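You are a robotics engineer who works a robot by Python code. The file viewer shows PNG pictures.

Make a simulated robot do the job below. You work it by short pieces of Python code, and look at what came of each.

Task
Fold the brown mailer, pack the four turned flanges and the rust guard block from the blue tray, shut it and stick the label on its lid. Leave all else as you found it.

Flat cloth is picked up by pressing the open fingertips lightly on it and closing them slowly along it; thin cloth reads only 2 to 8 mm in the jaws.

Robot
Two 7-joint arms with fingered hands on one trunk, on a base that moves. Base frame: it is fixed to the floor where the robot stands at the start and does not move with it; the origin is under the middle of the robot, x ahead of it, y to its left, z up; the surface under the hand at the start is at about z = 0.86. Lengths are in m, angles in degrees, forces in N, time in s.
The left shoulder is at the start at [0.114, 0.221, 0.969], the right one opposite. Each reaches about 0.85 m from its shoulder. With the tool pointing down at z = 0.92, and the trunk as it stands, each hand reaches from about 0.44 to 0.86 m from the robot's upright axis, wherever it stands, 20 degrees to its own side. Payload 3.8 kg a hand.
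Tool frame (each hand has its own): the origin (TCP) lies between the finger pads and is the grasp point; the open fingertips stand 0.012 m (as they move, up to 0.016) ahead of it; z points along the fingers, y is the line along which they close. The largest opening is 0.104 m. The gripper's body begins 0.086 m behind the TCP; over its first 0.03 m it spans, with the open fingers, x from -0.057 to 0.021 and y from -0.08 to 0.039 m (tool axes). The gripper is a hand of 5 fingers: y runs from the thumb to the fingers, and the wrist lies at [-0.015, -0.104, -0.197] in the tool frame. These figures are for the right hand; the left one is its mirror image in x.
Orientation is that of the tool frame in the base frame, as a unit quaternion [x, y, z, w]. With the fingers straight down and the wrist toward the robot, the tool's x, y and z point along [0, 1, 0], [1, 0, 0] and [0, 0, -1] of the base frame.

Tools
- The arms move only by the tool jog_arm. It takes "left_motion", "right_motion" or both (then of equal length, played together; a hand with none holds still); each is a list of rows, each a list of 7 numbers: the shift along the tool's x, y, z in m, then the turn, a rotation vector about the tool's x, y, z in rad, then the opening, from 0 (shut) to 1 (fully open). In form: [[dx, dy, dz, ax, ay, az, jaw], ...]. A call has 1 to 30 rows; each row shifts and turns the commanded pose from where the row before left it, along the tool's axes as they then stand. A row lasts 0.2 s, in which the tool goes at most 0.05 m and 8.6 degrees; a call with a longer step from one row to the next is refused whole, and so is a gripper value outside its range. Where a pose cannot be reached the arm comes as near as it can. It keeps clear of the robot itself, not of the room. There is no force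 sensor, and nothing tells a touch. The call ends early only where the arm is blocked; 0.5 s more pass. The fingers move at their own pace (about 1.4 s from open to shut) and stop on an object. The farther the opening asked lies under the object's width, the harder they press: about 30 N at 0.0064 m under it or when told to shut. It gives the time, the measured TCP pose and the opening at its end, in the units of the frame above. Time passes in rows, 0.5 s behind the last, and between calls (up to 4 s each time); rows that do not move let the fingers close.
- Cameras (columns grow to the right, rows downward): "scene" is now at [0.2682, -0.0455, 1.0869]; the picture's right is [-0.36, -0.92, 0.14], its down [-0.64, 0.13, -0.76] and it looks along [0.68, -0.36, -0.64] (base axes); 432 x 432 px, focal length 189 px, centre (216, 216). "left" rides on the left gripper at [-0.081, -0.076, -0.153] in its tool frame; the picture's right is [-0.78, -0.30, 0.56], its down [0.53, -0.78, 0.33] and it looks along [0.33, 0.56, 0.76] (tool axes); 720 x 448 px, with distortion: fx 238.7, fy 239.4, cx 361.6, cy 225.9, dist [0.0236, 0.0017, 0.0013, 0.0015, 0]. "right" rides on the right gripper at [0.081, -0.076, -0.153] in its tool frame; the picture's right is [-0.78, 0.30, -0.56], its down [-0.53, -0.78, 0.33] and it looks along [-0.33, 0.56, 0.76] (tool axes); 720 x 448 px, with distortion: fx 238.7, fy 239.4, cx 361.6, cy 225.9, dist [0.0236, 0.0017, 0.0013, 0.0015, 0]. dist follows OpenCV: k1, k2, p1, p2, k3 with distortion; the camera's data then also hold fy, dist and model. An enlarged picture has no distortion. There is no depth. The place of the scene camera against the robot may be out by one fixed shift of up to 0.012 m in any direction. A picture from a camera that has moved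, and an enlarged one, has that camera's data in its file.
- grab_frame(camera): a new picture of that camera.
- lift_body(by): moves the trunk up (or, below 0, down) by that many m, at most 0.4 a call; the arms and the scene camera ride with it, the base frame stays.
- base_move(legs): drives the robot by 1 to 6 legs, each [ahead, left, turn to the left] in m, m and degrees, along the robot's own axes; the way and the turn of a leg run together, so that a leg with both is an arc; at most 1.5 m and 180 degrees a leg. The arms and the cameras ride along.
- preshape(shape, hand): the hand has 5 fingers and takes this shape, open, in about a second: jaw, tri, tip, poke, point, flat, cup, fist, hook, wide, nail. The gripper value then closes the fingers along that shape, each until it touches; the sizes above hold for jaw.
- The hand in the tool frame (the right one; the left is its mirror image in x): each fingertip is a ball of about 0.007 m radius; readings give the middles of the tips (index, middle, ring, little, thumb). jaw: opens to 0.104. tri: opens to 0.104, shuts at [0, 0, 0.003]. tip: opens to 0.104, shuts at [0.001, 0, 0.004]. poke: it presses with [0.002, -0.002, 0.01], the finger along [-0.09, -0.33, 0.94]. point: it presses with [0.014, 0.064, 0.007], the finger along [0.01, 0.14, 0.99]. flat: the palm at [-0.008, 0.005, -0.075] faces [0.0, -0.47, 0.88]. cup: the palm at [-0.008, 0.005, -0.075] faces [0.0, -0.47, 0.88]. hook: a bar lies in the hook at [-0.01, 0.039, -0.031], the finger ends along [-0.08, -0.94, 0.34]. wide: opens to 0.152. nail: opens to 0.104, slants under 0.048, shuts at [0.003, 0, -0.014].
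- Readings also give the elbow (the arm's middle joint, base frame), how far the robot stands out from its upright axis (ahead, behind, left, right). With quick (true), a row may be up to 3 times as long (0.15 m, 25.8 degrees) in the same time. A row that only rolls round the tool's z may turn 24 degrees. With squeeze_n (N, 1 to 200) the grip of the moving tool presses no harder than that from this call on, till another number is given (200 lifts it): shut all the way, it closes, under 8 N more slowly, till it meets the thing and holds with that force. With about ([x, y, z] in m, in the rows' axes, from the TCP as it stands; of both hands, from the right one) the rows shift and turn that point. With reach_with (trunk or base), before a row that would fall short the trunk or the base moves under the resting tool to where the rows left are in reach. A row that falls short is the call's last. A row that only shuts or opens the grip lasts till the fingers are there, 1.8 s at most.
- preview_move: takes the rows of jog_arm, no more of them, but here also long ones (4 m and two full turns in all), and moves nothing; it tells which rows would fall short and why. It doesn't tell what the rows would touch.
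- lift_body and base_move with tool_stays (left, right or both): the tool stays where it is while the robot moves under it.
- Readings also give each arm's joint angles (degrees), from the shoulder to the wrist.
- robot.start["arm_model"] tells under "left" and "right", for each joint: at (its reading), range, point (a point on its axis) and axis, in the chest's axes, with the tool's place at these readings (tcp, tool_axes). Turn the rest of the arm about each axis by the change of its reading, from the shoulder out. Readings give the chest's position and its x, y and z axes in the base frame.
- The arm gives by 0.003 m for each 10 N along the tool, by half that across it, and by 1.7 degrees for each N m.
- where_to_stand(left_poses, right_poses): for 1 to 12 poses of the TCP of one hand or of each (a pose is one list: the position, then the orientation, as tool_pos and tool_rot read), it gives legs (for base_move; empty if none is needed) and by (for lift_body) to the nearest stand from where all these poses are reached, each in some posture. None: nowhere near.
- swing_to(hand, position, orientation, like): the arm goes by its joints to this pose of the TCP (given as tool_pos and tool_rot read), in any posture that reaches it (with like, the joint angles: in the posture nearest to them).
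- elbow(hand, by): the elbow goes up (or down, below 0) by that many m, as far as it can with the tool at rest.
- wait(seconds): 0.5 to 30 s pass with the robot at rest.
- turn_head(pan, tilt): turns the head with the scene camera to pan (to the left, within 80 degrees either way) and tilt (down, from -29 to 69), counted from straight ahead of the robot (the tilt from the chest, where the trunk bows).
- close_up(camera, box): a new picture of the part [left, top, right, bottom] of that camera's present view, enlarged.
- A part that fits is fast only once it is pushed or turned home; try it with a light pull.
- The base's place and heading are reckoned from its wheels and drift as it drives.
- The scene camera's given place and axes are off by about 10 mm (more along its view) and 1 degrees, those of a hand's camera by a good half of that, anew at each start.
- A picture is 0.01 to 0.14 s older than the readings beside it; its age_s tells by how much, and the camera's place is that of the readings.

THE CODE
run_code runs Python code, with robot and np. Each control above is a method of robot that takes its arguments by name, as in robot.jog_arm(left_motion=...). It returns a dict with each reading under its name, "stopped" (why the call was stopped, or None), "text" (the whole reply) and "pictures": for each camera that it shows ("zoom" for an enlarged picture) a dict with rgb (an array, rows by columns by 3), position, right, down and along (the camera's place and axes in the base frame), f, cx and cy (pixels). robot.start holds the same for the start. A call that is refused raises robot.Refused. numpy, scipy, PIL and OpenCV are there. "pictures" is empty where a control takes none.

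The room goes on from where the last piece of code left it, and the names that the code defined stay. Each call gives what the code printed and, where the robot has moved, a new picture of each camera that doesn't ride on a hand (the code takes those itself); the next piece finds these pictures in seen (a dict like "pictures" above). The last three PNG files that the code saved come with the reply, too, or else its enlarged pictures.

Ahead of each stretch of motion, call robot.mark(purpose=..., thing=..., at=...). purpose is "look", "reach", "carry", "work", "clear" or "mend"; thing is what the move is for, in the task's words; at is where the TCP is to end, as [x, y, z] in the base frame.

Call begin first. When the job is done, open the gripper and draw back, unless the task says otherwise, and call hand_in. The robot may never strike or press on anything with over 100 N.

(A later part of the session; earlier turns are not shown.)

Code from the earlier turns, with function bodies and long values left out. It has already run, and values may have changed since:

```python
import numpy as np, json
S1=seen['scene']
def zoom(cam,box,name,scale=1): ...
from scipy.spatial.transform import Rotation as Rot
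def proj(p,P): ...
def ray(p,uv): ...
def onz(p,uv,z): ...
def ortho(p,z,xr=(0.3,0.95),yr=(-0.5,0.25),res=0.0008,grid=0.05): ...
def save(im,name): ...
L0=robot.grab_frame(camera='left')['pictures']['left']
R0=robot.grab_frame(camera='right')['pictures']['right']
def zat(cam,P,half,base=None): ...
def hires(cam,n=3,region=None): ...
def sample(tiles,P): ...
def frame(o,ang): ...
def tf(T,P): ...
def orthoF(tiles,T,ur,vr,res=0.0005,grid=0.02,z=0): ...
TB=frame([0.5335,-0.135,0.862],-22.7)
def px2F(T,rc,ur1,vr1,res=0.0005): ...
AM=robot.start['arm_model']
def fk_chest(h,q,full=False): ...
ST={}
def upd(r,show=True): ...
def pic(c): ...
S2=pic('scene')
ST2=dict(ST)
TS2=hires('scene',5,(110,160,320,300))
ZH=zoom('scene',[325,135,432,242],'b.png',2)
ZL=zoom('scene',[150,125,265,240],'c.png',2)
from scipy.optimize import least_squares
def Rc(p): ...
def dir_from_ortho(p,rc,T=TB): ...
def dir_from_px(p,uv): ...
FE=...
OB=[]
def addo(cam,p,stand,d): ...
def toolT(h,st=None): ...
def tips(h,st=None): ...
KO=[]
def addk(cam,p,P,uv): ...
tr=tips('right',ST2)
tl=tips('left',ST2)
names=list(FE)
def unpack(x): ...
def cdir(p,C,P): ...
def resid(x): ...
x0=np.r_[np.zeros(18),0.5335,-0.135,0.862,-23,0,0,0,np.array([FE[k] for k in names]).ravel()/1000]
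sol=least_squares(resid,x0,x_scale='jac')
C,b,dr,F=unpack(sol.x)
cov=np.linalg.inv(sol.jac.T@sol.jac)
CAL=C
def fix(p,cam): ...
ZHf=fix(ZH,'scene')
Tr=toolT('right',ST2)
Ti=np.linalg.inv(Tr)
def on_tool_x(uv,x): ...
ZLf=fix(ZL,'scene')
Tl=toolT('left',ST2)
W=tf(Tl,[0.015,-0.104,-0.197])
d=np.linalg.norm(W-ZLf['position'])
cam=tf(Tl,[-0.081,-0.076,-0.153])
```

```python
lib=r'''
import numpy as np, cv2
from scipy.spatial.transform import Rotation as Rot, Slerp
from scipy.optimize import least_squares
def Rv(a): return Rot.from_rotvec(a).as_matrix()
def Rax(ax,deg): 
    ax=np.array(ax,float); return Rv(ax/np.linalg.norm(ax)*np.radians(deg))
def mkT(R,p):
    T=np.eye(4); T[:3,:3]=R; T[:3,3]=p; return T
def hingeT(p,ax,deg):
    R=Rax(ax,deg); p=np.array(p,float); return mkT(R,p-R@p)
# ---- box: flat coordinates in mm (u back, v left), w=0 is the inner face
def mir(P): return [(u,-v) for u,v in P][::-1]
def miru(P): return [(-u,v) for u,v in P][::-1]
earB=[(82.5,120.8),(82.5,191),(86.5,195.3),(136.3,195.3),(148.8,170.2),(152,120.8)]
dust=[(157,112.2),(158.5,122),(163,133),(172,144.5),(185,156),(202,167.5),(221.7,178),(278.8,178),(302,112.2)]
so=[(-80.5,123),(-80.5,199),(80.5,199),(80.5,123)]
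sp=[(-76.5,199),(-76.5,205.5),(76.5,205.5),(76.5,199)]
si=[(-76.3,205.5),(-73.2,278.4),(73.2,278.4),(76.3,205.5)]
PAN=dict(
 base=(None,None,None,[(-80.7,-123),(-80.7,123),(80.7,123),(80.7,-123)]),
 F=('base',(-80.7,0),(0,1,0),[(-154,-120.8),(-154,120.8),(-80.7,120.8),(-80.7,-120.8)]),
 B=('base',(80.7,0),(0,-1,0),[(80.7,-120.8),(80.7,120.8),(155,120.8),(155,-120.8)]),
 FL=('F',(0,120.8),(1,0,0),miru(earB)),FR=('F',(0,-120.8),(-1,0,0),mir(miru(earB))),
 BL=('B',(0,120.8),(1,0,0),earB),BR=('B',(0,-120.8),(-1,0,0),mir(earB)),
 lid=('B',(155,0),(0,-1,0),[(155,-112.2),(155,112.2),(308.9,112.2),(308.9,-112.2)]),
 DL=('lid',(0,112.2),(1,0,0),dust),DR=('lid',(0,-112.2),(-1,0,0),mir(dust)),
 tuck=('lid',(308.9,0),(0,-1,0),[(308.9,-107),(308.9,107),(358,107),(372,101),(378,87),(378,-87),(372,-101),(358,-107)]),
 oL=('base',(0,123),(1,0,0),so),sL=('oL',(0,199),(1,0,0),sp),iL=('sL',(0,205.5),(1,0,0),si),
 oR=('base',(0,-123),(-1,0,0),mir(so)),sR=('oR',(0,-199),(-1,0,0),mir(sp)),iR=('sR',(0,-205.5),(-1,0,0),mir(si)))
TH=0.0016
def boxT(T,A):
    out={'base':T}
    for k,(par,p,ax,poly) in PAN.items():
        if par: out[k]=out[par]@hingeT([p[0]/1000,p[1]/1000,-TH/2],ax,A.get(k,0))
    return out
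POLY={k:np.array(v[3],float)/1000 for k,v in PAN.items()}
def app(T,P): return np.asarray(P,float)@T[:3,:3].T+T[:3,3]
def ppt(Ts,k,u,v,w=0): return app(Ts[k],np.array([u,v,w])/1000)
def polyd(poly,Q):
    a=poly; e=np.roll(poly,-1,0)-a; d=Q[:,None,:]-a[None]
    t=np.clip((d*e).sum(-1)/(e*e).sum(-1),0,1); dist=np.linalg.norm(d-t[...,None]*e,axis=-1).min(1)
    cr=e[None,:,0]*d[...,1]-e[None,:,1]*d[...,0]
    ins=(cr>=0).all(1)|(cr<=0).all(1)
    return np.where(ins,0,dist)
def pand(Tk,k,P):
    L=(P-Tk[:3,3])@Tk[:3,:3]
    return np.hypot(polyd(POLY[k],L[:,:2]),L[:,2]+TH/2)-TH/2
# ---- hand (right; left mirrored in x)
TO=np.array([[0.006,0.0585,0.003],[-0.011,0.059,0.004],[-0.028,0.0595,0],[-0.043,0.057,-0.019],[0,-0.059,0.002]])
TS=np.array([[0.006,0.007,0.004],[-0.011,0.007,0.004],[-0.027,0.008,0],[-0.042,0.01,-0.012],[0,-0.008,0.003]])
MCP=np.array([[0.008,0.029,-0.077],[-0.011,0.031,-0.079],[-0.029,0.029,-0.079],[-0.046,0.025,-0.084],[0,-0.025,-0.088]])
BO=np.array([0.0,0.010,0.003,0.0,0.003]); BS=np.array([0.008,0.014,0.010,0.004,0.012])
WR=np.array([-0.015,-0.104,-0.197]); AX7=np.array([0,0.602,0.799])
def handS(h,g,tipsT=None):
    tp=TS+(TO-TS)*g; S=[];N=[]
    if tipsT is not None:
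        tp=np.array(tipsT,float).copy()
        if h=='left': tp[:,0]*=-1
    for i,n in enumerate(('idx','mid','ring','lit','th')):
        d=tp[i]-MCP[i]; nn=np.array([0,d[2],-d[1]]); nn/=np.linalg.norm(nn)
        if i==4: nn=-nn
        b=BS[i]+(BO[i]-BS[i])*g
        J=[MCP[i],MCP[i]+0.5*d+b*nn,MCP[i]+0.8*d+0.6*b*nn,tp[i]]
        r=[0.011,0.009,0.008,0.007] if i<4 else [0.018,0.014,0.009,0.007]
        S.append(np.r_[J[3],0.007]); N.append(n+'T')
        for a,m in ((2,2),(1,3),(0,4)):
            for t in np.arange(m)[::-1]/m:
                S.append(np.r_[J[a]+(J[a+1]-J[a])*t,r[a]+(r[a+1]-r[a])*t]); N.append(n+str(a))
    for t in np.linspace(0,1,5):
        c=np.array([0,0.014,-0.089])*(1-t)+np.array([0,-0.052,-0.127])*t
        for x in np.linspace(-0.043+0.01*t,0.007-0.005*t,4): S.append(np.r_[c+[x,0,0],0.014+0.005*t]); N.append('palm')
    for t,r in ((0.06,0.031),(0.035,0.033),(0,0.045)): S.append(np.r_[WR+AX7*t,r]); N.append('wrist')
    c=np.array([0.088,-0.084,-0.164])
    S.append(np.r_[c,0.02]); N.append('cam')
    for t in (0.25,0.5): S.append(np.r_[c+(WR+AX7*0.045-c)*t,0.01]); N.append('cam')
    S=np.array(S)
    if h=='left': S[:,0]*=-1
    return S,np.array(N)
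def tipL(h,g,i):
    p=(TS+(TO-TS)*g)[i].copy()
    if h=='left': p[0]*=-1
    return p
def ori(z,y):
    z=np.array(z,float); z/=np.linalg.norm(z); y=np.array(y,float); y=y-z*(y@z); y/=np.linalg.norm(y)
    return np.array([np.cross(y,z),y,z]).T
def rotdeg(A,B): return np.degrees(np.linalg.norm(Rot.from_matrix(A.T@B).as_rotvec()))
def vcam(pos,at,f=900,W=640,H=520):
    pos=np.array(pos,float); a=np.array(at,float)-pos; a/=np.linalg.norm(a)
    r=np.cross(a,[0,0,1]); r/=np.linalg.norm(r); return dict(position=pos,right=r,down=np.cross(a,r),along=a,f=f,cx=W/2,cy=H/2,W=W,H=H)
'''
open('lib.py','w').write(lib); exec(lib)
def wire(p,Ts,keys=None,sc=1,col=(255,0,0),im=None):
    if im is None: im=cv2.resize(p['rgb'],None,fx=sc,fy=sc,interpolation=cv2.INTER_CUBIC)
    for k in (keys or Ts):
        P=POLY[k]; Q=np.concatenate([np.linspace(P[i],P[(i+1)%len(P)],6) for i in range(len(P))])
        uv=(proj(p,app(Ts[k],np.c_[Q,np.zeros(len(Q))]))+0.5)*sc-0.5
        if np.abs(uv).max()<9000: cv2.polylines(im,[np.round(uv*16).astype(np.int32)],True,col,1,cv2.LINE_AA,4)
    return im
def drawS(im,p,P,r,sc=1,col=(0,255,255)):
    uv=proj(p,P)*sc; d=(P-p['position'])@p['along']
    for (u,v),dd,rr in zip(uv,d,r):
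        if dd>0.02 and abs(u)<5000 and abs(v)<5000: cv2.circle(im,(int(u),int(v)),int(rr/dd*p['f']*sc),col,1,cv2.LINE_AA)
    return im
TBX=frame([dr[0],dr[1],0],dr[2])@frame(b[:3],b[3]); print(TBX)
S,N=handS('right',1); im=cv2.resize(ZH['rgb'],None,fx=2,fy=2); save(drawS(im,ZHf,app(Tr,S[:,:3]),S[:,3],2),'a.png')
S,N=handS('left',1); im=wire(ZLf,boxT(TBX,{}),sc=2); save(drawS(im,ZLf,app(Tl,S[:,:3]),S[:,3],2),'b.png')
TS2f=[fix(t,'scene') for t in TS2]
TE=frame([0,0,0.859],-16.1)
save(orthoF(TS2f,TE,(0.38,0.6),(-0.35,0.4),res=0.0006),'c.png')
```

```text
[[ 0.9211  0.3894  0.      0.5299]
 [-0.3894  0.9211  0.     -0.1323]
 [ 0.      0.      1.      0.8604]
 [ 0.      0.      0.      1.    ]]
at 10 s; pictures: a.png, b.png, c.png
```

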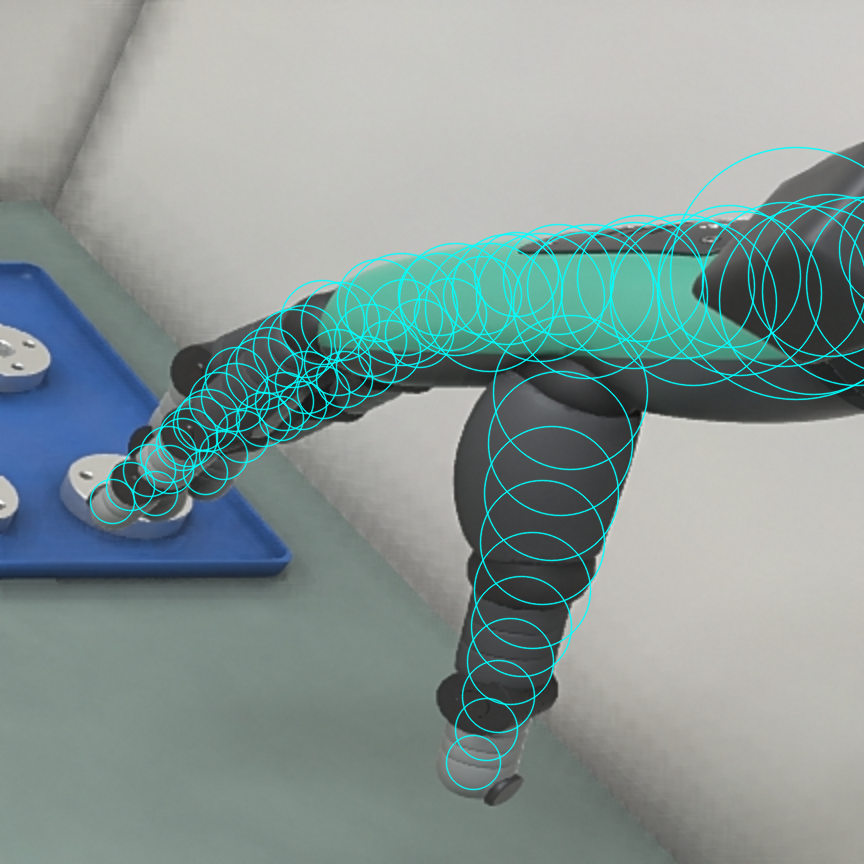

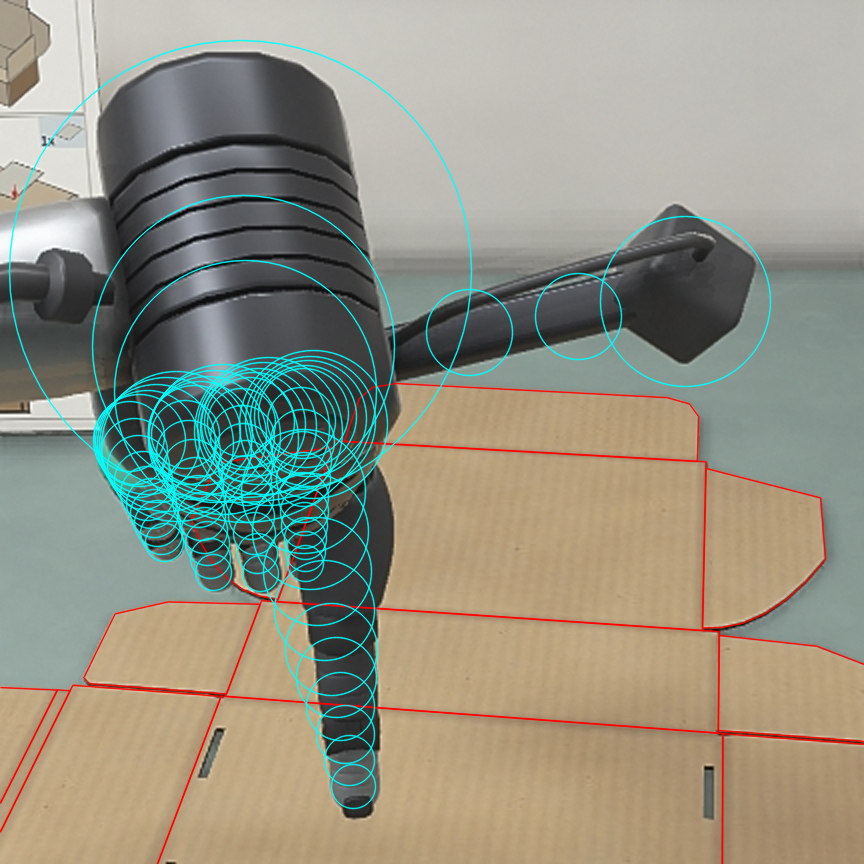

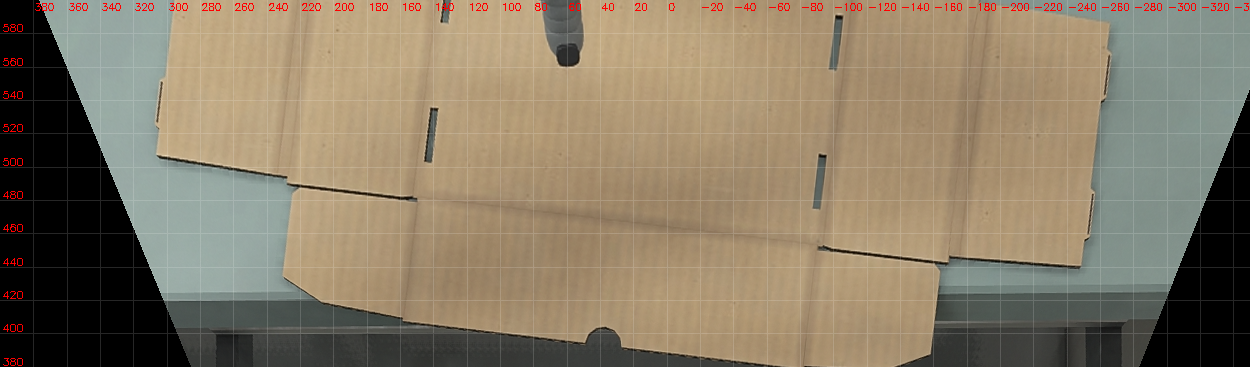

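```python
MCP[4,0]=0.008; BO[1]=0.014; BS[1]=0.017
ZT=0.8588
TE=frame(np.r_[tf(frame([0,0,0],-16.1),[0.427,0.02,0])[:2],ZT],-15.7); TEi=np.linalg.inv(TE); RE=TE[:3,:3]
print('box in E',TEi@TBX)
lib2=r'''
def chestT():
    R=np.array(ST['chest axes']).T; U,_,V=np.linalg.svd(R); return mkT(U@V,ST['chest position'])
def fkw(h,q,Tc=None):
    Tc=chestT() if Tc is None else Tc
    P,R,pts,axs=fk_chest(h,q,True); return Tc@mkT(R,P),app(Tc,pts),axs@Tc[:3,:3].T
def ik(h,T,q0,Tc=None,it=40,avoid=0.0):
    Tc=chestT() if Tc is None else Tc
    rg=np.array(AM[h]['range']); q=np.array(q0,float); mid=rg.mean(1); half=(rg[:,1]-rg[:,0])/2
    for i in range(it):
        Tq,pts,axs=fkw(h,q,Tc)
        e=np.r_[T[:3,3]-Tq[:3,3],0.25*Rot.from_matrix(T[:3,:3]@Tq[:3,:3].T).as_rotvec()]
        if np.linalg.norm(e)<2e-4 and (avoid==0 or i>6): break
        J=np.r_[np.cross(axs,Tq[:3,3]-pts).T,0.25*axs.T]
        Ji=J.T@np.linalg.inv(J@J.T+1e-4*np.eye(6)); dq=Ji@e
        if avoid and i<it-10: dq+=(np.eye(7)-Ji@J)@(-avoid*((q-mid)/half)**7)
        dq=np.degrees(dq); dq*=min(1,15/max(1e-9,np.abs(dq).max())); q=np.clip(q+dq,rg[:,0],rg[:,1])
    return q,np.linalg.norm(e)
def shoulder(h): return app(chestT(),[0.0396,0.221 if h=='left' else -0.221,0])
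def wristp(h,T): return app(T,WR*[-1 if h=='left' else 1,1,1])
def tabled(P):
    L=app(TEi,P); return np.where(L[:,0]>-0.004,L[:,2],np.hypot(L[:,0]+0.004,np.maximum(L[:,2],0)))
def clear(h,T,g,Ts,skip=(),keys=None,other=None,show=True,tipsT=None,n=3):
    S,N=handS(h,g,tipsT); m=~np.isin(N,skip); P=app(T,S[:,:3]); out=[]
    for k in (keys or Ts):
        d=pand(Ts[k],k,P[m])-S[m,3]; i=d.argmin(); out.append((d[i],k,N[m][i]))
    d=tabled(P[m])-S[m,3]; i=d.argmin(); out.append((d[i],'table',N[m][i]))
    if other is not None:
        S2,N2=handS('left' if h=='right' else 'right',other[1]); P2=app(other[0],S2[:,:3])
        D=np.linalg.norm(P[:,None]-P2[None],axis=-1)-S[:,3][:,None]-S2[:,3][None]; i,j=np.unravel_index(D.argmin(),D.shape); out.append((D[i,j],'other '+N2[j],N[i]))
    out.sort(); return ' '.join('%s/%s %.0f;'%(k,nn,d*1000) for d,k,nn in out[:n])
def poseAt(h,g,i,P,R):
    p=tipL(h,g,i) if isinstance(i,int) else np.array(i,float); return mkT(R,np.array(P)-R@p)
def render(cam,Ts,hands=(),arms=()):
    im=np.full((cam['H'],cam['W'],3),235,np.uint8); items=[]
    tb=app(TE,[[0,0.45,0],[0.55,0.45,0],[0.55,-0.6,0],[0,-0.6,0]]); uv=proj(cam,tb)
    if uv.min()>-9000: cv2.fillPoly(im,[uv.astype(np.int32)],(150,175,170))
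    zb=np.full((cam['H'],cam['W']),9.0); yy,xx=np.mgrid[:cam['H'],:cam['W']]; D=ray(cam,np.stack([xx,yy],-1))
    for k,Tk in Ts.items():
        P=app(Tk,np.c_[POLY[k],np.zeros(len(POLY[k]))]); uv=proj(cam,P).astype(np.int32); m=np.zeros(zb.shape,np.uint8); cv2.fillPoly(m,[uv],1); cv2.polylines(m,[uv],True,2,1)
        nn=Tk[:3,2]; t=((P[0]-cam['position'])@nn)/(D@nn+1e-12); kk=(m>0)&(t<zb+0.0005)&(t>0)
        im[kk]=np.array([215,175,120])*(0.7+0.3*abs(nn@[0.3,0.4,0.86])); im[kk&(m==2)]=(60,40,20); zb[kk]=t[kk]
    SS=[]
    for h,T,g in hands:
        S,N=handS(h,g); SS+=[(p,r,(90,170,140) if h=='right' else (110,130,200)) for p,r in zip(app(T,S[:,:3]),S[:,3])]
    for h,q in arms:
        _,pts,_=fkw(h,q); SS+=[(p,0.025,(170,170,170)) for p in np.linspace(pts[3],pts[5],12)]
    for p,r,c in SS:
        o=p-cam['position']; u,v=proj(cam,p); rr=int(1.6*r/np.linalg.norm(o)*cam['f'])+2
        sl=(slice(max(0,int(v)-rr),max(0,int(v)+rr)),slice(max(0,int(u)-rr),max(0,int(u)+rr)))
        bb=D[sl]@o; q2=bb*bb-o@o+r*r; t=bb-np.sqrt(np.maximum(q2,0)); kk=(q2>0)&(t<zb[sl])
        im[sl][kk]=(np.array(c)[None]*(0.45+0.55*np.sqrt(q2[kk])/r)[:,None]); zb[sl][kk]=t[kk]
    return im
def E(x,y,z): return app(TE,np.array([x,y,z])/1000)
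def interp(T0,T1,t,piv=None):
    R=T0[:3,:3]@Rv(t*Rot.from_matrix(T0[:3,:3].T@T1[:3,:3]).as_rotvec())
    piv=np.zeros(3) if piv is None else piv
    p=app(T0,piv)*(1-t)+app(T1,piv)*t; return mkT(R,p-R@piv)
def path(Ws,v=0.035,w=7.5,ease=True,smooth=0,n=None):
    """Ws: list of (T,g). Even pace along the chain, eased at both ends; returns list of (T,g) per row"""
    c=[max(np.linalg.norm(b[0][:3,3]-a[0][:3,3])/v,rotdeg(a[0][:3,:3],b[0][:3,:3])/w,abs(b[1]-a[1])/0.14,1e-3) for a,b in zip(Ws[:-1],Ws[1:])]
    cs=np.r_[0,np.cumsum(c)]
    if n is None: n=max(1,int(np.ceil(cs[-1]+(1.0 if ease and cs[-1]>1.5 else 0))))
    st=np.ones(n)
    if ease and n>2: st[0]=st[-1]=0.5
    ss=np.cumsum(st)/st.sum()*cs[-1]
    def at(s):
        s=min(max(s,0),cs[-1]); i=min(np.searchsorted(cs,s,side='right')-1,len(c)-1); t=(s-cs[i])/c[i]
        return interp(Ws[i][0],Ws[i+1][0],t),Ws[i][1]*(1-t)+Ws[i+1][1]*t
    out=[]
    for s in ss:
        T,g=at(s); d=min(smooth,s,cs[-1]-s)
        if d>1e-6:
            T=interp(T,interp(at(s-d)[0],at(s+d)[0],0.5),0.5)
        out.append((T,g))
    return out
def rows(T0,seq):
    out=[]
    for T,g in seq:
        D=np.linalg.inv(T0)@T; out.append([float(x) for x in np.r_[D[:3,3],Rot.from_matrix(D[:3,:3]).as_rotvec(),np.clip(g,0,1)]]); T0=T
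    return out
CMD={}; GC={}
def sync(h): CMD[h]=toolT(h)
def err(h):
    T=toolT(h); return '%s off(E mm) %s rot(E deg) %s'%(h,np.round(RE.T@(T[:3,3]-CMD[h][:3,3])*1000,1),np.round(np.degrees(RE.T@Rot.from_matrix(T[:3,:3]@CMD[h][:3,:3].T).as_rotvec()),1))
def pad(seq,n,h,front=False):
    if front: return [(CMD[h],GC[h])]*(n-len(seq))+seq
    return seq+[seq[-1]]*(n-len(seq))
def prev(left=None,right=None):
    kw={}; n=max(len(left or []),len(right or [])); k=int(np.ceil(n/30))
    for h,s in (('left',left),('right',right)):
        if s:
            s=pad(s,n,h); s=s[::-1][::k][::-1]; kw[h+'_motion']=rows(CMD[h],s)
    r=robot.preview_move(**kw); print(r['text']); return r
def run(left=None,right=None,show=True,**kw0):
    n=max(len(left or []),len(right or [])); k=int(np.ceil(n/30)); m=int(np.ceil(n/k))
    sq={h:pad(s,n,h) for h,s in (('left',left),('right',right)) if s}
    for a in range(0,n,m):
        kw={h+'_motion':rows(CMD[h],s[a:a+m]) for h,s in sq.items()}
        r=robot.jog_arm(**kw,**kw0); upd(r,False)
        for h,s in sq.items(): CMD[h],GC[h]=s[a:a+m][-1]
        if r.get('stopped'):
            print(r['text']); raise RuntimeError('stopped')
    if show:
        for h in ('left','right'): print(err(h),'grip',ST[h+'_grip_width'],ST[h+'_joint angles'])
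    return r
def cur(h): return (CMD[h],GC[h])
def fpic(c): return fix(pic(c),c)
def look(P,size,cam='scene',base=None):
    p=base or fpic(cam); half=size/np.linalg.norm(P-p['position'])*p['f']
    return fix(zat(cam,P,max(half,20),p),cam)
def fingerR(d,n):
    """open jaw: fingers along d, palm side toward n"""
    d=np.array(d,float); d/=np.linalg.norm(d); n=np.array(n,float); n=n-d*(n@d); n/=np.linalg.norm(n)
    return ori(0.94*d+0.35*n,0.35*d-0.94*n)
'''
open('lib2.py','w').write(lib2); exec(lib2)
for h in('left','right'):
    sync(h); GC[h]=1.0
    print(fkw(h,ST[h+'_joint angles'])[0][:3,3],ST[h+'_tool_pos'],app(TEi,shoulder(h)),app(TEi,ST[h+'_tool_pos']))
TB1=TE@frame([0.042,0.0,TH],0)
def optR(h,g,ti,P,R0,scenes,other=None,margin=0.008,reach=0.585,w0=0.01,skip=(),Rp=None,wp=0.0):
    S,N=handS(h,g); m=~np.isin(N,skip); S=S[m]; N=N[m]
    mg=np.where([n[-1] in 'T2' for n in N],0.0,np.where([n[-1]=='1' for n in N],margin/2,margin))
    sh=shoulder(h)
    if other is not None:
        S2,_=handS('left' if h=='right' else 'right',other[1]); P2=app(other[0],S2[:,:3])
    def f(x):
        R=Rv(x)@R0; T=poseAt(h,g,ti,P,R); Q=app(T,S[:,:3]); o=[w0*x]
        for Ts in scenes:
            for k in Ts: o.append(np.minimum(pand(Ts[k],k,Q)-S[:,3]-mg,0))
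        o.append(np.minimum(tabled(Q)-S[:,3]-margin,0))
        if other is not None: o.append(np.minimum((np.linalg.norm(Q[:,None]-P2[None],axis=-1)-S2[:,3][None]).min(1)-S[:,3]-0.03,0))
        o.append([2*max(0,np.linalg.norm(wristp(h,T)-sh)-reach)])
        if Rp is not None: o.append(wp*Rot.from_matrix(R@Rp.T).as_rotvec())
        return np.concatenate(o)
    s=least_squares(f,np.zeros(3),max_nfev=30,diff_step=None); return poseAt(h,g,ti,P,Rv(s.x)@R0)
TLh=TB1@mkT(ori([0,0,-1],[0.866,-0.5,0]),[-0.020,0.035,0.010])
q=ST['right_joint angles']; Wr=[]
for phi in (45,60,75,90,105,120):
    Ts=boxT(TB1,dict(B=phi)); P=ppt(Ts,'lid',175,-92,-8.6)
    nrm=Ts['lid'][:3,2]; R0=fingerR(RE@[0,1,-0.15]+0.3*nrm,nrm*0.5+0.5*RE@[-0.85,0,0.5])
    T=optR('right',1,0,P,R0,[Ts],other=(TLh,1)); Wr.append(T)
    q,e=ik('right',T,q if phi>45 else [40,30,0,50,0,0,0],avoid=0.3)
    print(phi,clear('right',T,1,Ts,skip=('idxT',),other=(TLh,1),n=4),'reach %.3f'%np.linalg.norm(wristp('right',T)-shoulder('right')),np.round(q),round(e,4),'|',clear('left',TLh,1,Ts,keys=['B','lid','DL','BL'],n=1))
    if phi in(45,90,120):
        save(np.hstack([render(vcam(E(700,-600,450),E(80,-100,80),f=900),Ts,[('right',T,1),('left',TLh,1)],[('right',q)]),render(vcam(E(-300,0,650),E(80,-100,50),f=700),Ts,[('right',T,1),('left',TLh,1)],[('right',q)])]),'%d.png'%phi)
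```

```text
box in E [[ 0.9921  0.1256  0.      0.1188]
 [-0.1256  0.9921  0.     -0.001 ]
 [ 0.      0.      1.      0.0016]
 [ 0.      0.      0.      1.    ]]
[ 0.4906 -0.082   1.0159] [0.4889, -0.0839, 1.0156] [-0.3945  0.205   0.3602] [0.0662 0.0345 0.1568]
[ 0.3439 -0.4471  1.0534] [0.3438, -0.4486, 1.0529] [-0.397  -0.237   0.3601] [ 0.0252 -0.3558  0.1941]
45 DR/idx0 -4; lid/idx2 -2; BR/palm -2; table/lit0 8; reach 0.589 [ 41.  19. -18.  49. 109. -74.  14.] 0.0 | table/midT 1;
60 lid/idx2 0; DR/idx1 0; B/midT 2; BR/palm 4; reach 0.587 [ 47.  22. -23.  50. 105. -82.  23.] 0.0 | table/midT 1;
75 lid/midT -1; B/midT 0; DR/idx2 3; BR/ring2 6; reach 0.585 [ 46.  23. -22.  51. 107. -86.  14.] 0.0 | table/midT 1;
90 lid/midT -1; B/midT -0; DR/idx2 5; BR/ring2 7; reach 0.574 [ 42.  24. -21.  57. 109. -87.   2.] 0.0 | table/midT 1;
105 lid/midT -1; B/midT -1; DR/idx2 5; BR/ring2 7; reach 0.546 [ 36.  28. -20.  69. 107. -83.  -6.] 0.0 | table/midT 1;
120 B/ringT -7; lid/midT -7; BR/litT 0; DR/th1 4; reach 0.574 [ 48.  28. -32.  57. 109. -96.  -5.] 0.0 | lid/lit0 -11;
at 10 s; pictures: 45.png, 90.png, 120.png
```

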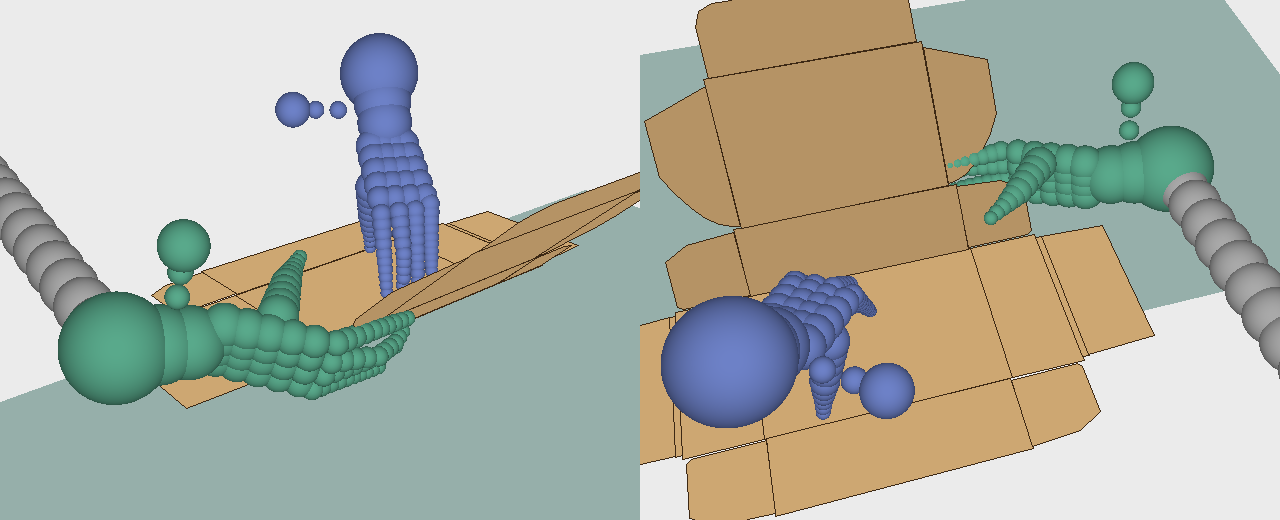

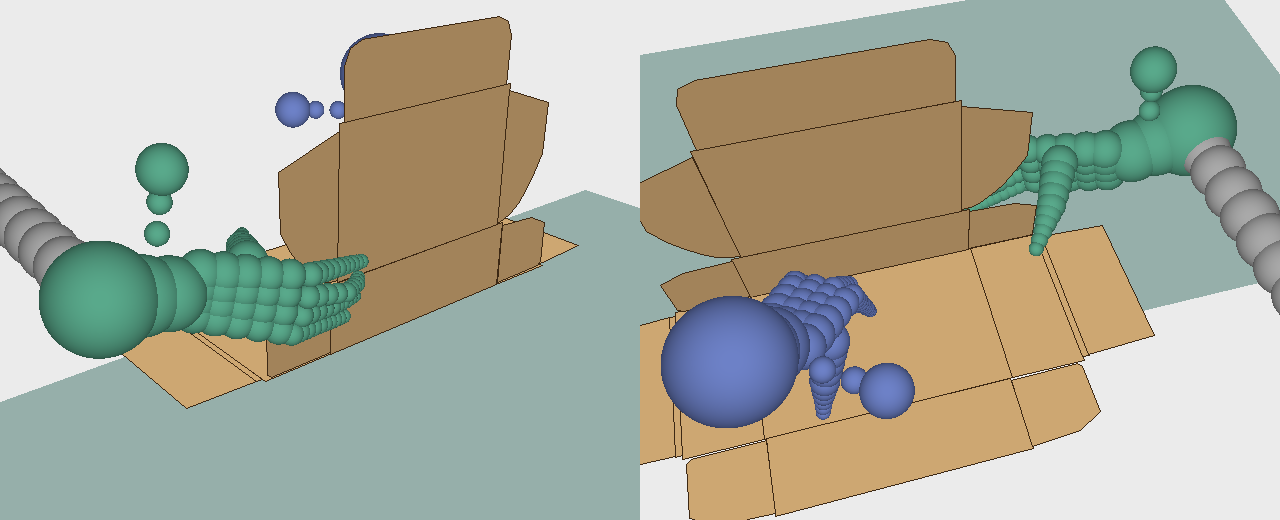

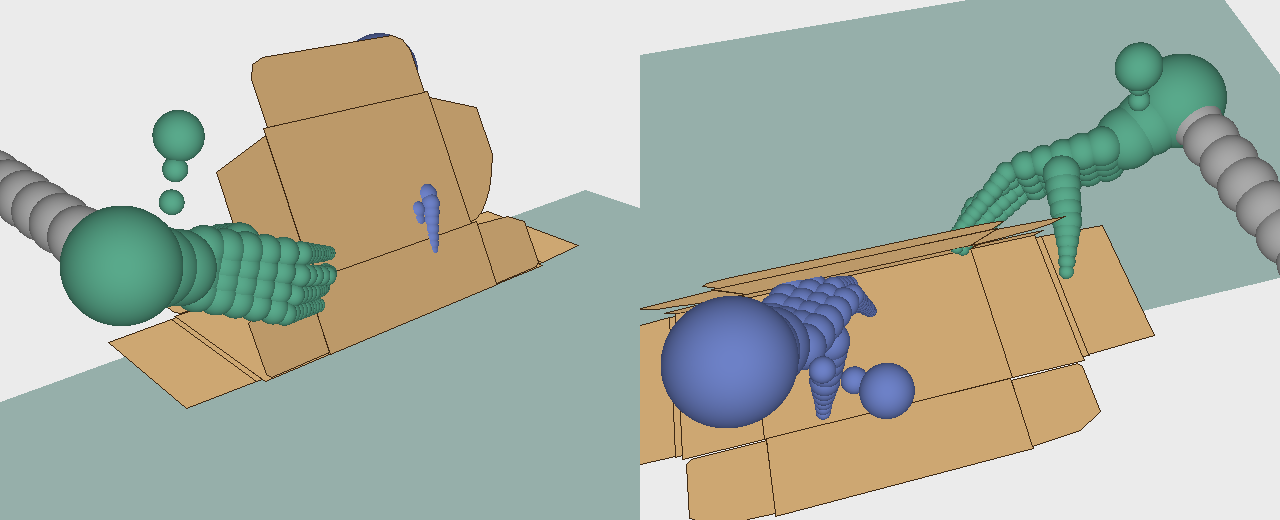

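```python
robot.mark(purpose='reach',thing='brown mailer',at=[0.52,-0.09,0.873])
upd(robot.base_move(legs=[[0.05,0,0]]))
for h in('left','right'): sync(h)
print(ST['robot x, y, heading'],app(TEi,shoulder('right')))
def flatpic(region=(100,150,330,310),n=5): return [fix(t,'scene') for t in hires('scene',n,region)]
TS3=flatpic()
save(orthoF(TS3,TBX,(-0.18,0.40),(-0.30,0.30)),'a.png')
Wr=[];q=[41,19,-18,49,109,-74,14]
for phi in (40,50,60,75,90,105,115):
    Ts=boxT(TB1,dict(B=phi)); P=ppt(Ts,'lid',180,-88,-8.6)
    nrm=Ts['lid'][:3,2]; R0=fingerR(RE@[0,1,-0.12]+0.36*nrm,nrm*0.7+0.3*RE@[-0.85,0,0.5])
    T=optR('right',1,0,P,R0,[Ts],other=(TLh,1),w0=0.03); Wr.append(T)
    q,e=ik('right',T,q,avoid=0.3)
    print(phi,clear('right',T,1,Ts,skip=('idxT',),other=(TLh,1),n=4),'reach %.3f'%np.linalg.norm(wristp('right',T)-shoulder('right')),np.round(q),round(e,4),np.round(app(TEi,T[:3,3]),3), round(rotdeg(R0,T[:3,:3])))
def tilt(th): return TE@hingeT([0,0,0],[0,-1,0],th)@TEi
for th,sag in ((20,0),(25,0),(25,8),(30,0),(30,10),(35,10),(35,20)):
    Ts=boxT(tilt(th)@TB1,dict(B=-sag,lid=-sag/2))
    print(th,sag,[clear('right',mkT(np.eye(3),RE@[0,-d,0])@Wr[0],1,Ts,n=2) for d in(0.12,0.06,0)])
```

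```text
left [0.5371, -0.0968, 1.0169] [0.708, 0.706, 0.001, 0.001] 0.1039 [90.2, 33.0, -87.0, 111.1, 50.2, -93.9, 91.8]
right [0.3883, -0.4609, 1.0538] [0.707, 0.707, -0.001, -0.001] 0.1035 [61.9, 90.5, -52.4, 119.6, 83.6, -58.8, 15.6]
[0.0489, -0.0129, -16.1] [-0.3501 -0.2386  0.3609]
40 lid/idx2 0; BR/palm 1; DR/idx1 1; B/midT 6; reach 0.587 [ 41.  21. -20.  50. 110. -83.  31.] 0.0 [ 0.162 -0.118  0.087] 11
50 lid/idx2 1; DR/idx1 3; B/midT 5; BR/palm 6; reach 0.586 [ 42.  21. -21.  51. 109. -86.  28.] 0.0 [ 0.151 -0.12   0.098] 8
60 lid/midT -0; B/ringT 3; DR/idx1 5; BR/palm 8; reach 0.585 [ 42.  21. -20.  51. 111. -89.  24.] 0.0 [ 0.138 -0.124  0.105] 3
75 lid/midT -1; B/ringT 1; DR/idx2 7; BR/ring1 9; reach 0.575 [ 39.  23. -20.  56. 113. -91.  15.] 0.0 [ 0.114 -0.127  0.108] 1
90 lid/midT -2; B/ringT -1; DR/idx2 7; BR/ring1 9; reach 0.549 [ 34.  27. -19.  67. 112. -88.   7.] 0.0 [ 0.087 -0.128  0.105] 3
105 lid/midT -2; B/ringT -1; DR/ring2 7; BR/ring2 8; reach 0.523 [ 28.  30. -18.  77. 111. -85.  -3.] 0.0 [ 0.062 -0.129  0.095] 6
115 lid/midT -3; B/ringT -2; DR/ring2 7; BR/ring2 8; reach 0.506 [ 24.  31. -17.  82. 110. -83. -10.] 0.0 [ 0.047 -0.129  0.085] 7
20 0 ['table/lit0 6; BR/midT 26;', 'table/lit0 6; DR/idxT 8;', 'table/lit0 6; lid/idx2 7;']
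25 0 ['table/lit0 6; BR/midT 38;', 'table/lit0 6; DR/idxT 26;', 'BR/th0 3; table/lit0 6;']
25 8 ['table/lit0 6; BR/midT 32;', 'table/lit0 6; DR/idxT 12;', 'table/lit0 6; BR/th0 9;']
30 0 ['table/lit0 6; BR/idxT 52;', 'table/lit0 6; BR/th1 28;', 'BR/th0 -7; table/lit0 6;']
30 10 ['table/lit0 6; BR/midT 44;', 'table/lit0 6; DR/idxT 27;', 'BR/th0 -0; table/lit0 6;']
35 10 ['table/lit0 6; iR/th2 52;', 'table/lit0 6; BR/th1 24;', 'BR/th0 -10; table/lit0 6;']
35 20 ['table/lit0 6; DR/idxT 48;', 'table/lit0 6; DR/idx2 26;', 'BR/th0 -1; table/lit0 6;']
at 11 s; pictures: scene, a.png
```

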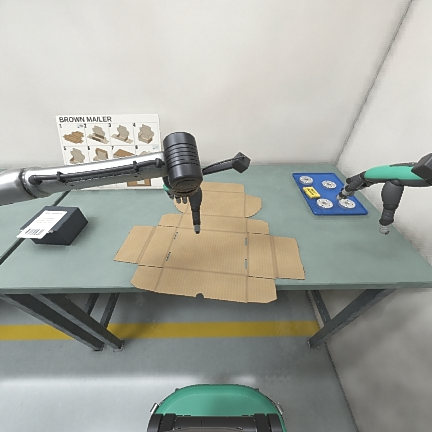

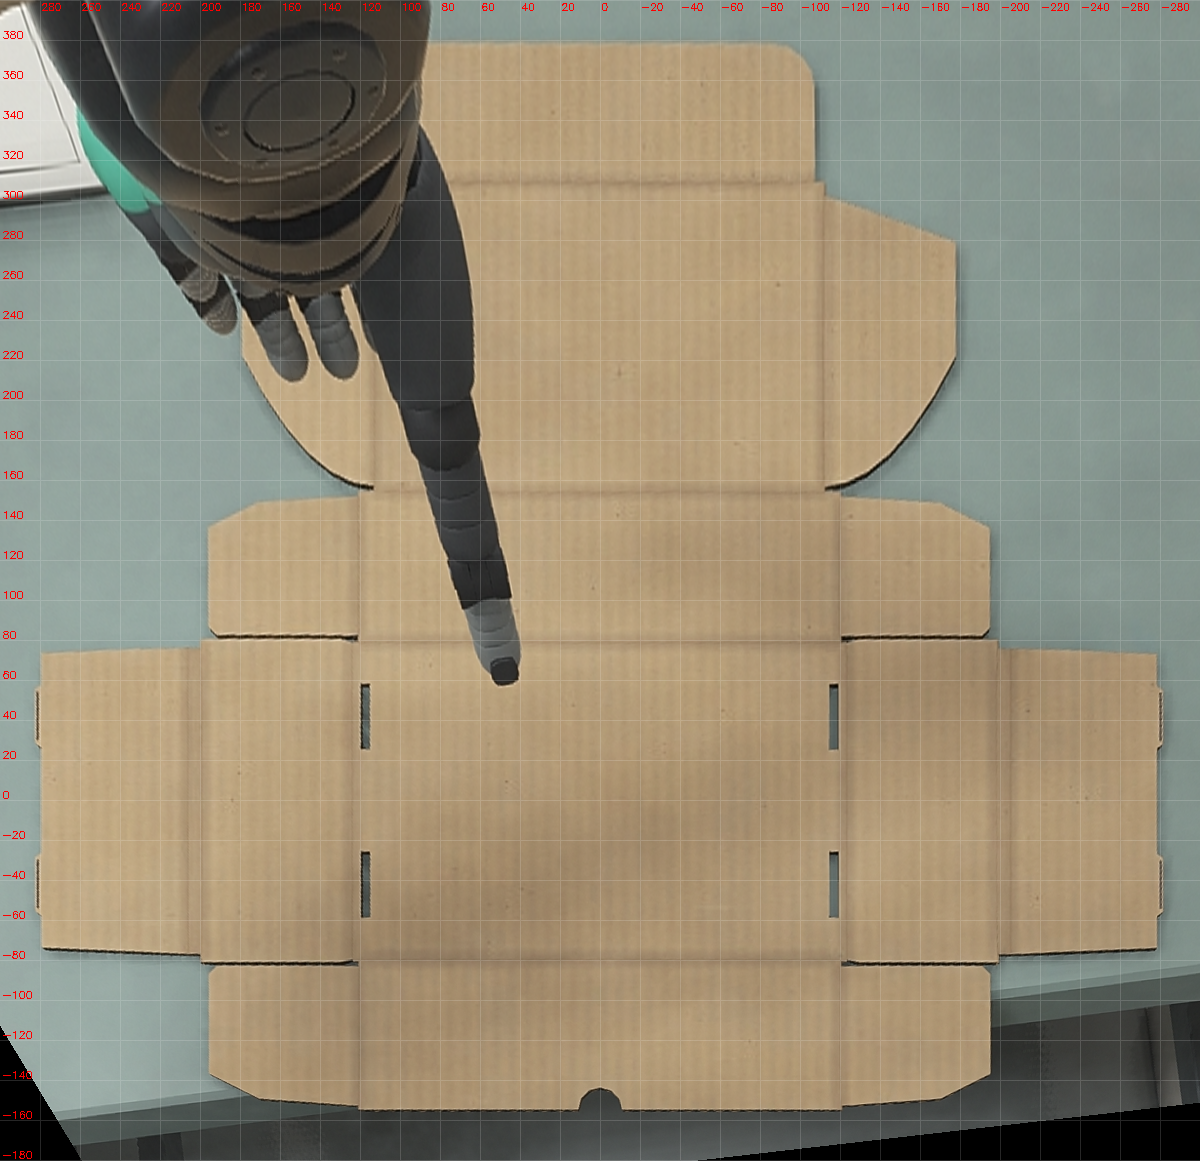

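```python
def sh(T,x=0,y=0,z=0):
    T=T.copy(); T[:3,3]+=RE@np.array([x,y,z])/1000; return T
HL=np.linalg.inv(TB1)@TLh   # left hand in box frame
HL[2,3]=0.0135
Tl0=TBX@HL
pl=path([cur('left'),(sh(Tl0,z=35),1),(Tl0,1)],v=0.025,smooth=1)
Tr0=sh(Wr[0],-20,-135,45)
Tm=interp(CMD['right'],Tr0,0.5); Tm=sh(Tm,0,-30,20)
pr=path([cur('right'),(Tm,1),(Tr0,1)],smooth=3)
print(len(pl),len(pr),rotdeg(CMD['right'][:3,:3],Tr0[:3,:3]))
Ts=boxT(TBX,{})
for T,g in pr[::3]: print(np.round(app(TEi,T[:3,3]),3),clear('right',T,g,Ts,other=(Tl0,1)))
r=prev(pl,pr)
print({k:v for k,v in r.items() if k not in ('text',)})
```

```text
10 16 105.65345756012285
[ 0.074 -0.354  0.194] table/midT 181; iR/idxT 188; sR/idxT 218;
[ 0.088 -0.346  0.19 ] table/ringT 162; iR/midT 172; sR/idxT 204;
[ 0.102 -0.333  0.182] table/ringT 138; iR/ringT 147; sR/midT 181;
[ 0.116 -0.31   0.168] table/litT 109; iR/ringT 113; sR/ringT 144;
[ 0.13  -0.28   0.149] iR/litT 75; table/litT 77; sR/ringT 99;
[ 0.142 -0.253  0.132] iR/lit1 51; table/lit0 51; sR/litT 61;
every row is in reach
left fingertips at the last pose, as now bent (base frame): [[0.555, -0.142, 0.87], [0.57, -0.132, 0.869], [0.584, -0.123, 0.873], [0.594, -0.112, 0.892], [0.49, -0.045, 0.871]]
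right fingertips at the last pose, as now bent (base frame): [[0.535, -0.365, 0.963], [0.525, -0.363, 0.949], [0.515, -0.365, 0.935], [0.507, -0.382, 0.92], [0.44, -0.395, 1.025]]
{'stopped': None, 'every row is in reach': '', 'left fingertips at the last pose, as now bent (base frame)': [[0.555, -0.142, 0.87], [0.57, -0.132, 0.869], [0.584, -0.123, 0.873], [0.594, -0.112, 0.892], [0.49, -0.045, 0.871]], 'right fingertips at the last pose, as now bent (base frame)': [[0.535, -0.365, 0.963], [0.525, -0.363, 0.949], [0.515, -0.365, 0.935], [0.507, -0.382, 0.92], [0.44, -0.395, 1.025]], 'pictures': {}}
at 11 s; pictures: scene
```

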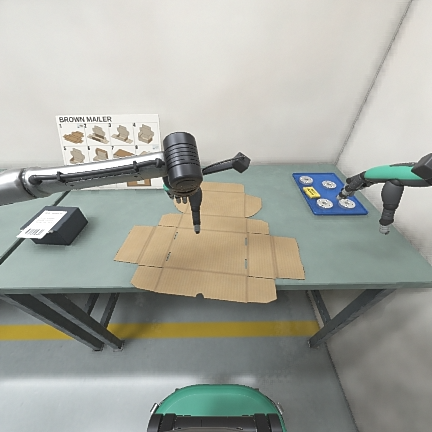

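```python
robot.mark(purpose='reach',thing='brown mailer',at=list(Tl0[:3,3]))
pl=path([cur('left'),(sh(Tl0,z=35),1),(Tl0,1)],smooth=1,n=16)
run(pl,pr); print(ST['left_fingertips'],ST['chest position'])
z=look(TBX[:3,3],0.12); save(cv2.resize(z['rgb'],None,fx=2,fy=2),'a.png')
p=fpic('right'); save(wire(p,boxT(TBX,{}),sc=1.5),'b.png')
p=fpic('left'); save(wire(p,boxT(TBX,{}),sc=1.5),'c.png')
```

```text
left off(E mm) [-0.8  1.2  1.9] rot(E deg) [ 0.1 -0.2 -0.1] grip 0.1032 [79.4, 45.2, -97.8, 108.2, 49.9, -45.4, 40.9]
right off(E mm) [ 3.2 -0.3 -0.1] rot(E deg) [ 0.   0.3 -0.2] grip 0.1035 [52.5, 44.8, -51.0, 47.9, 145.2, -86.7, 24.1]
[[-0.006, 0.0579, 0.003], [0.0111, 0.0585, 0.0041], [0.0279, 0.0599, 0.0001], [0.0436, 0.0574, -0.0183], [-0.0004, -0.059, 0.0027]] [0.0378, -0.0107, 1.2214]
at 15 s; pictures: scene, a.png, b.png, c.png
```

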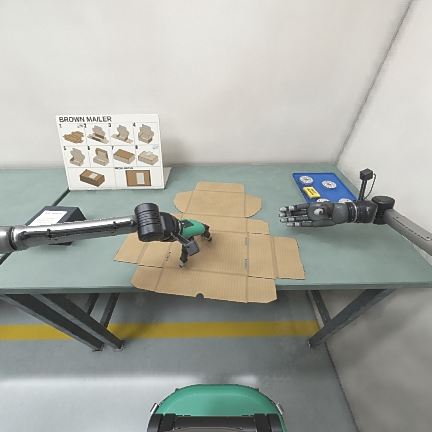

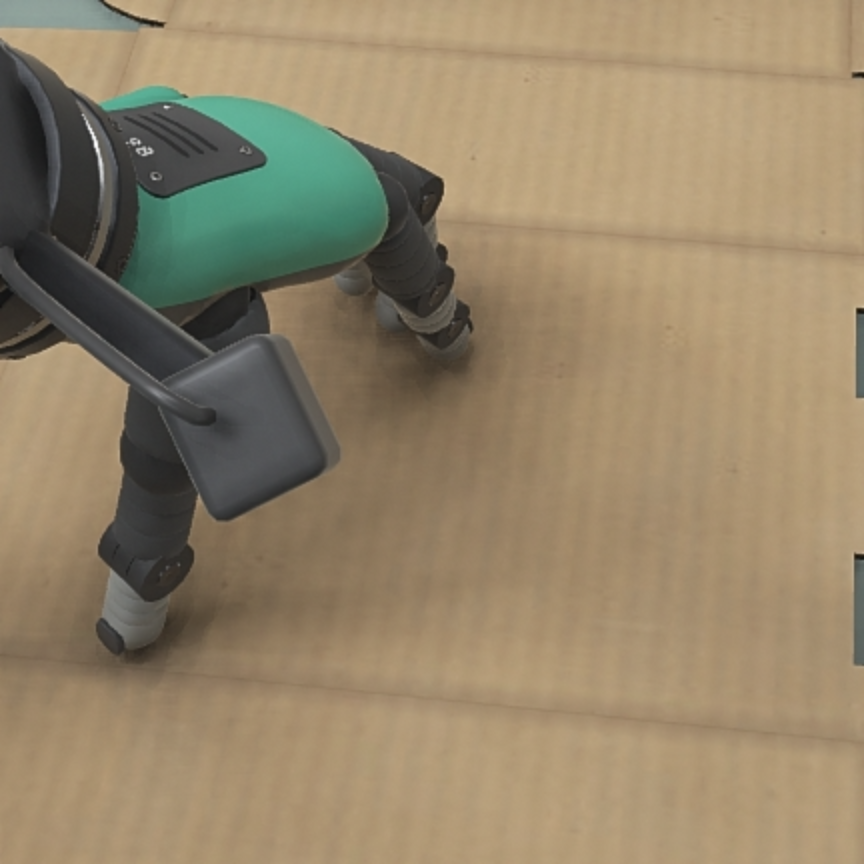

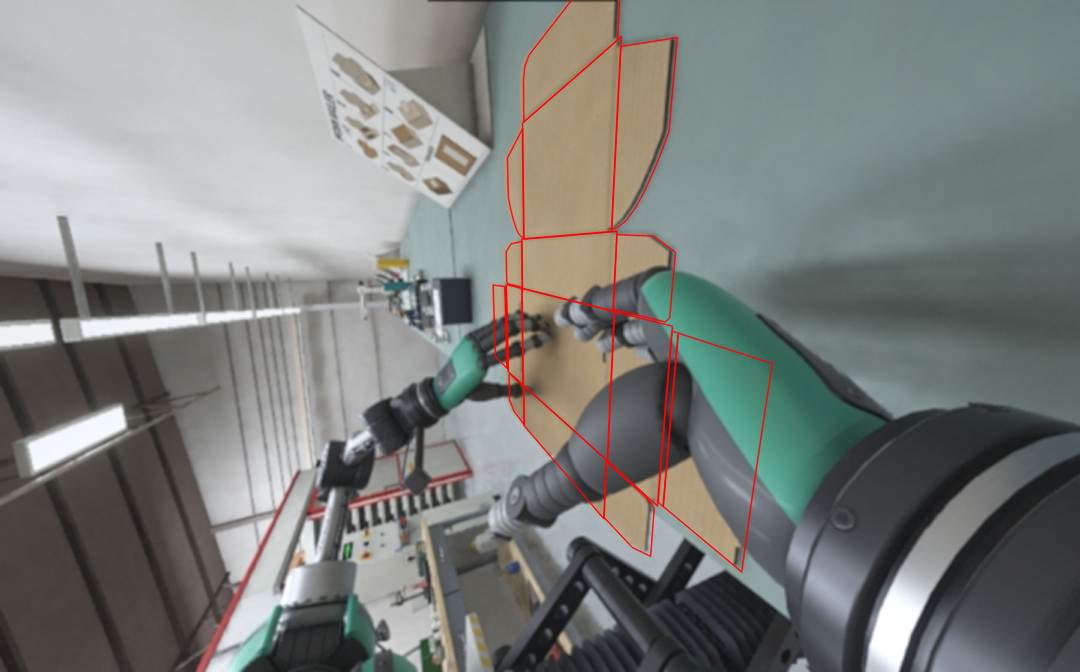

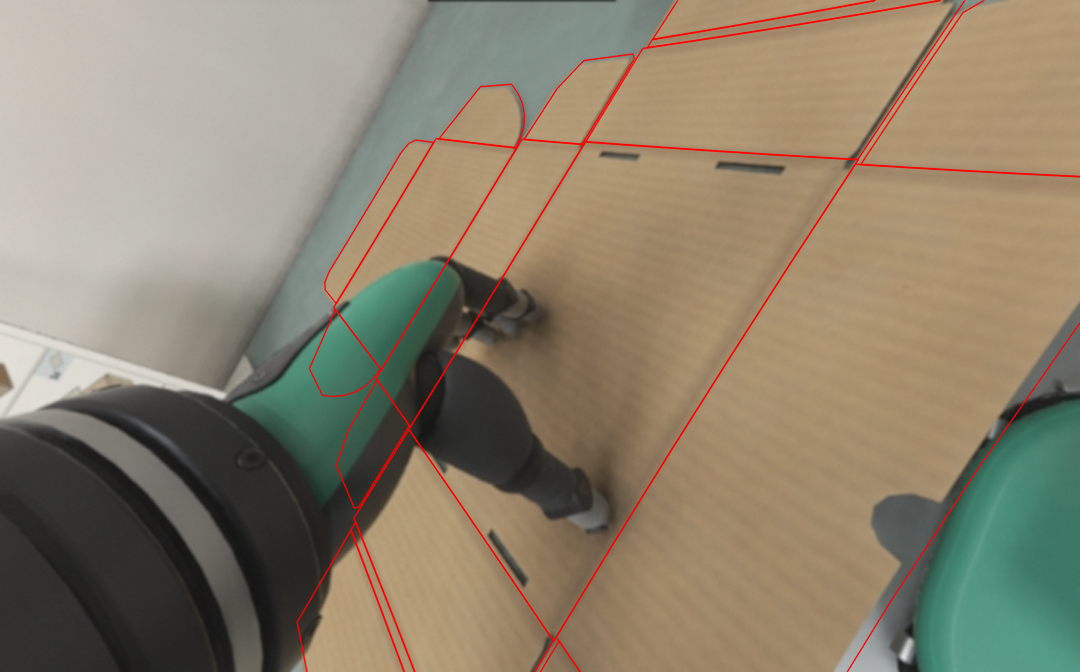

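```python
def resync(h,k=0.7):
    CMD[h]=interp(CMD[h],toolT(h),k)
resync('left'); resync('right',0.9)
def fkE(h): return np.round(app(TEi,fkw(h,ST[h+'_joint angles'])[0][:3,3])*1000,1)
print(fkE('left'))
robot.mark(purpose='reach',thing='brown mailer',at=list(sh(CMD['left'],z=-6)[:3,3]))
for dz in (-3.5,-2.5):
    run([(sh(CMD['left'],z=dz),1)],show=False)
    print(np.round(app(TEi,CMD['left'][:3,3])*1000,1),err('left'),fkE('left'),ST['left_fingertips'])
```

```text
[101.6  37.   15.4]
[102.7  37.1  12.9] left off(E mm) [1.1 0.  1.6] rot(E deg) [-0.4 -0.5 -0.2] [102.6  36.2  14.9] [[-0.006, 0.0579, 0.003], [0.0113, 0.0594, 0.0021], [0.0279, 0.0599, 0.0001], [0.0436, 0.0574, -0.0183], [-0.0004, -0.059, 0.0027]]
[102.7  37.1  10.4] left off(E mm) [ 1.6 -0.3  4.1] rot(E deg) [-0.6 -0.9 -0. ] [103.   35.8  15. ] [[-0.006, 0.0579, 0.003], [0.0101, 0.0576, 0.0039], [0.0279, 0.0599, 0.0001], [0.0436, 0.0574, -0.0183], [-0.0001, -0.06, 0.0023]]
at 16 s; pictures: scene
```

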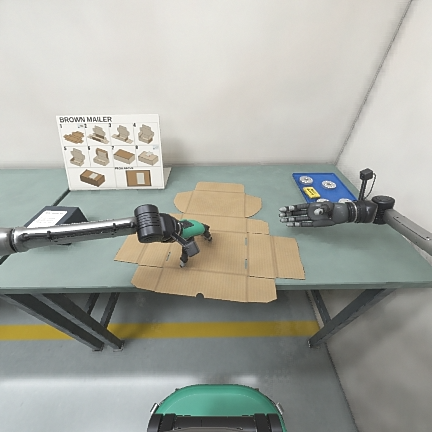

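```python
D=TB1@np.linalg.inv(TBX)
Tl1=D@CMD['left']
robot.mark(purpose='work',thing='brown mailer',at=list(Tl1[:3,3]))
run(path([cur('left'),(Tl1,1)],v=0.012)); print(ST['left_fingertips'])
TS4=flatpic((100,170,330,335))
save(orthoF(TS4,TB1,(-0.18,0.40),(-0.30,0.30)),'a.png')
```

```text
left off(E mm) [ 4.7 -0.8  3.3] rot(E deg) [-0.6 -1.  -0.3] grip 0.0981 [72.9, 50.5, -97.0, 125.4, 31.5, -56.5, 61.1]
right off(E mm) [ 0.7 -0.1  0.1] rot(E deg) [-0.2 -0.2  0. ] grip 0.1035 [51.6, 44.2, -48.4, 47.7, 143.1, -87.2, 24.7]
[[-0.006, 0.0579, 0.003], [0.0106, 0.0582, 0.0044], [0.0279, 0.0599, 0.0001], [0.0436, 0.0574, -0.0183], [-0.0019, -0.0592, 0.0026]]
at 18 s; pictures: scene, a.png
```

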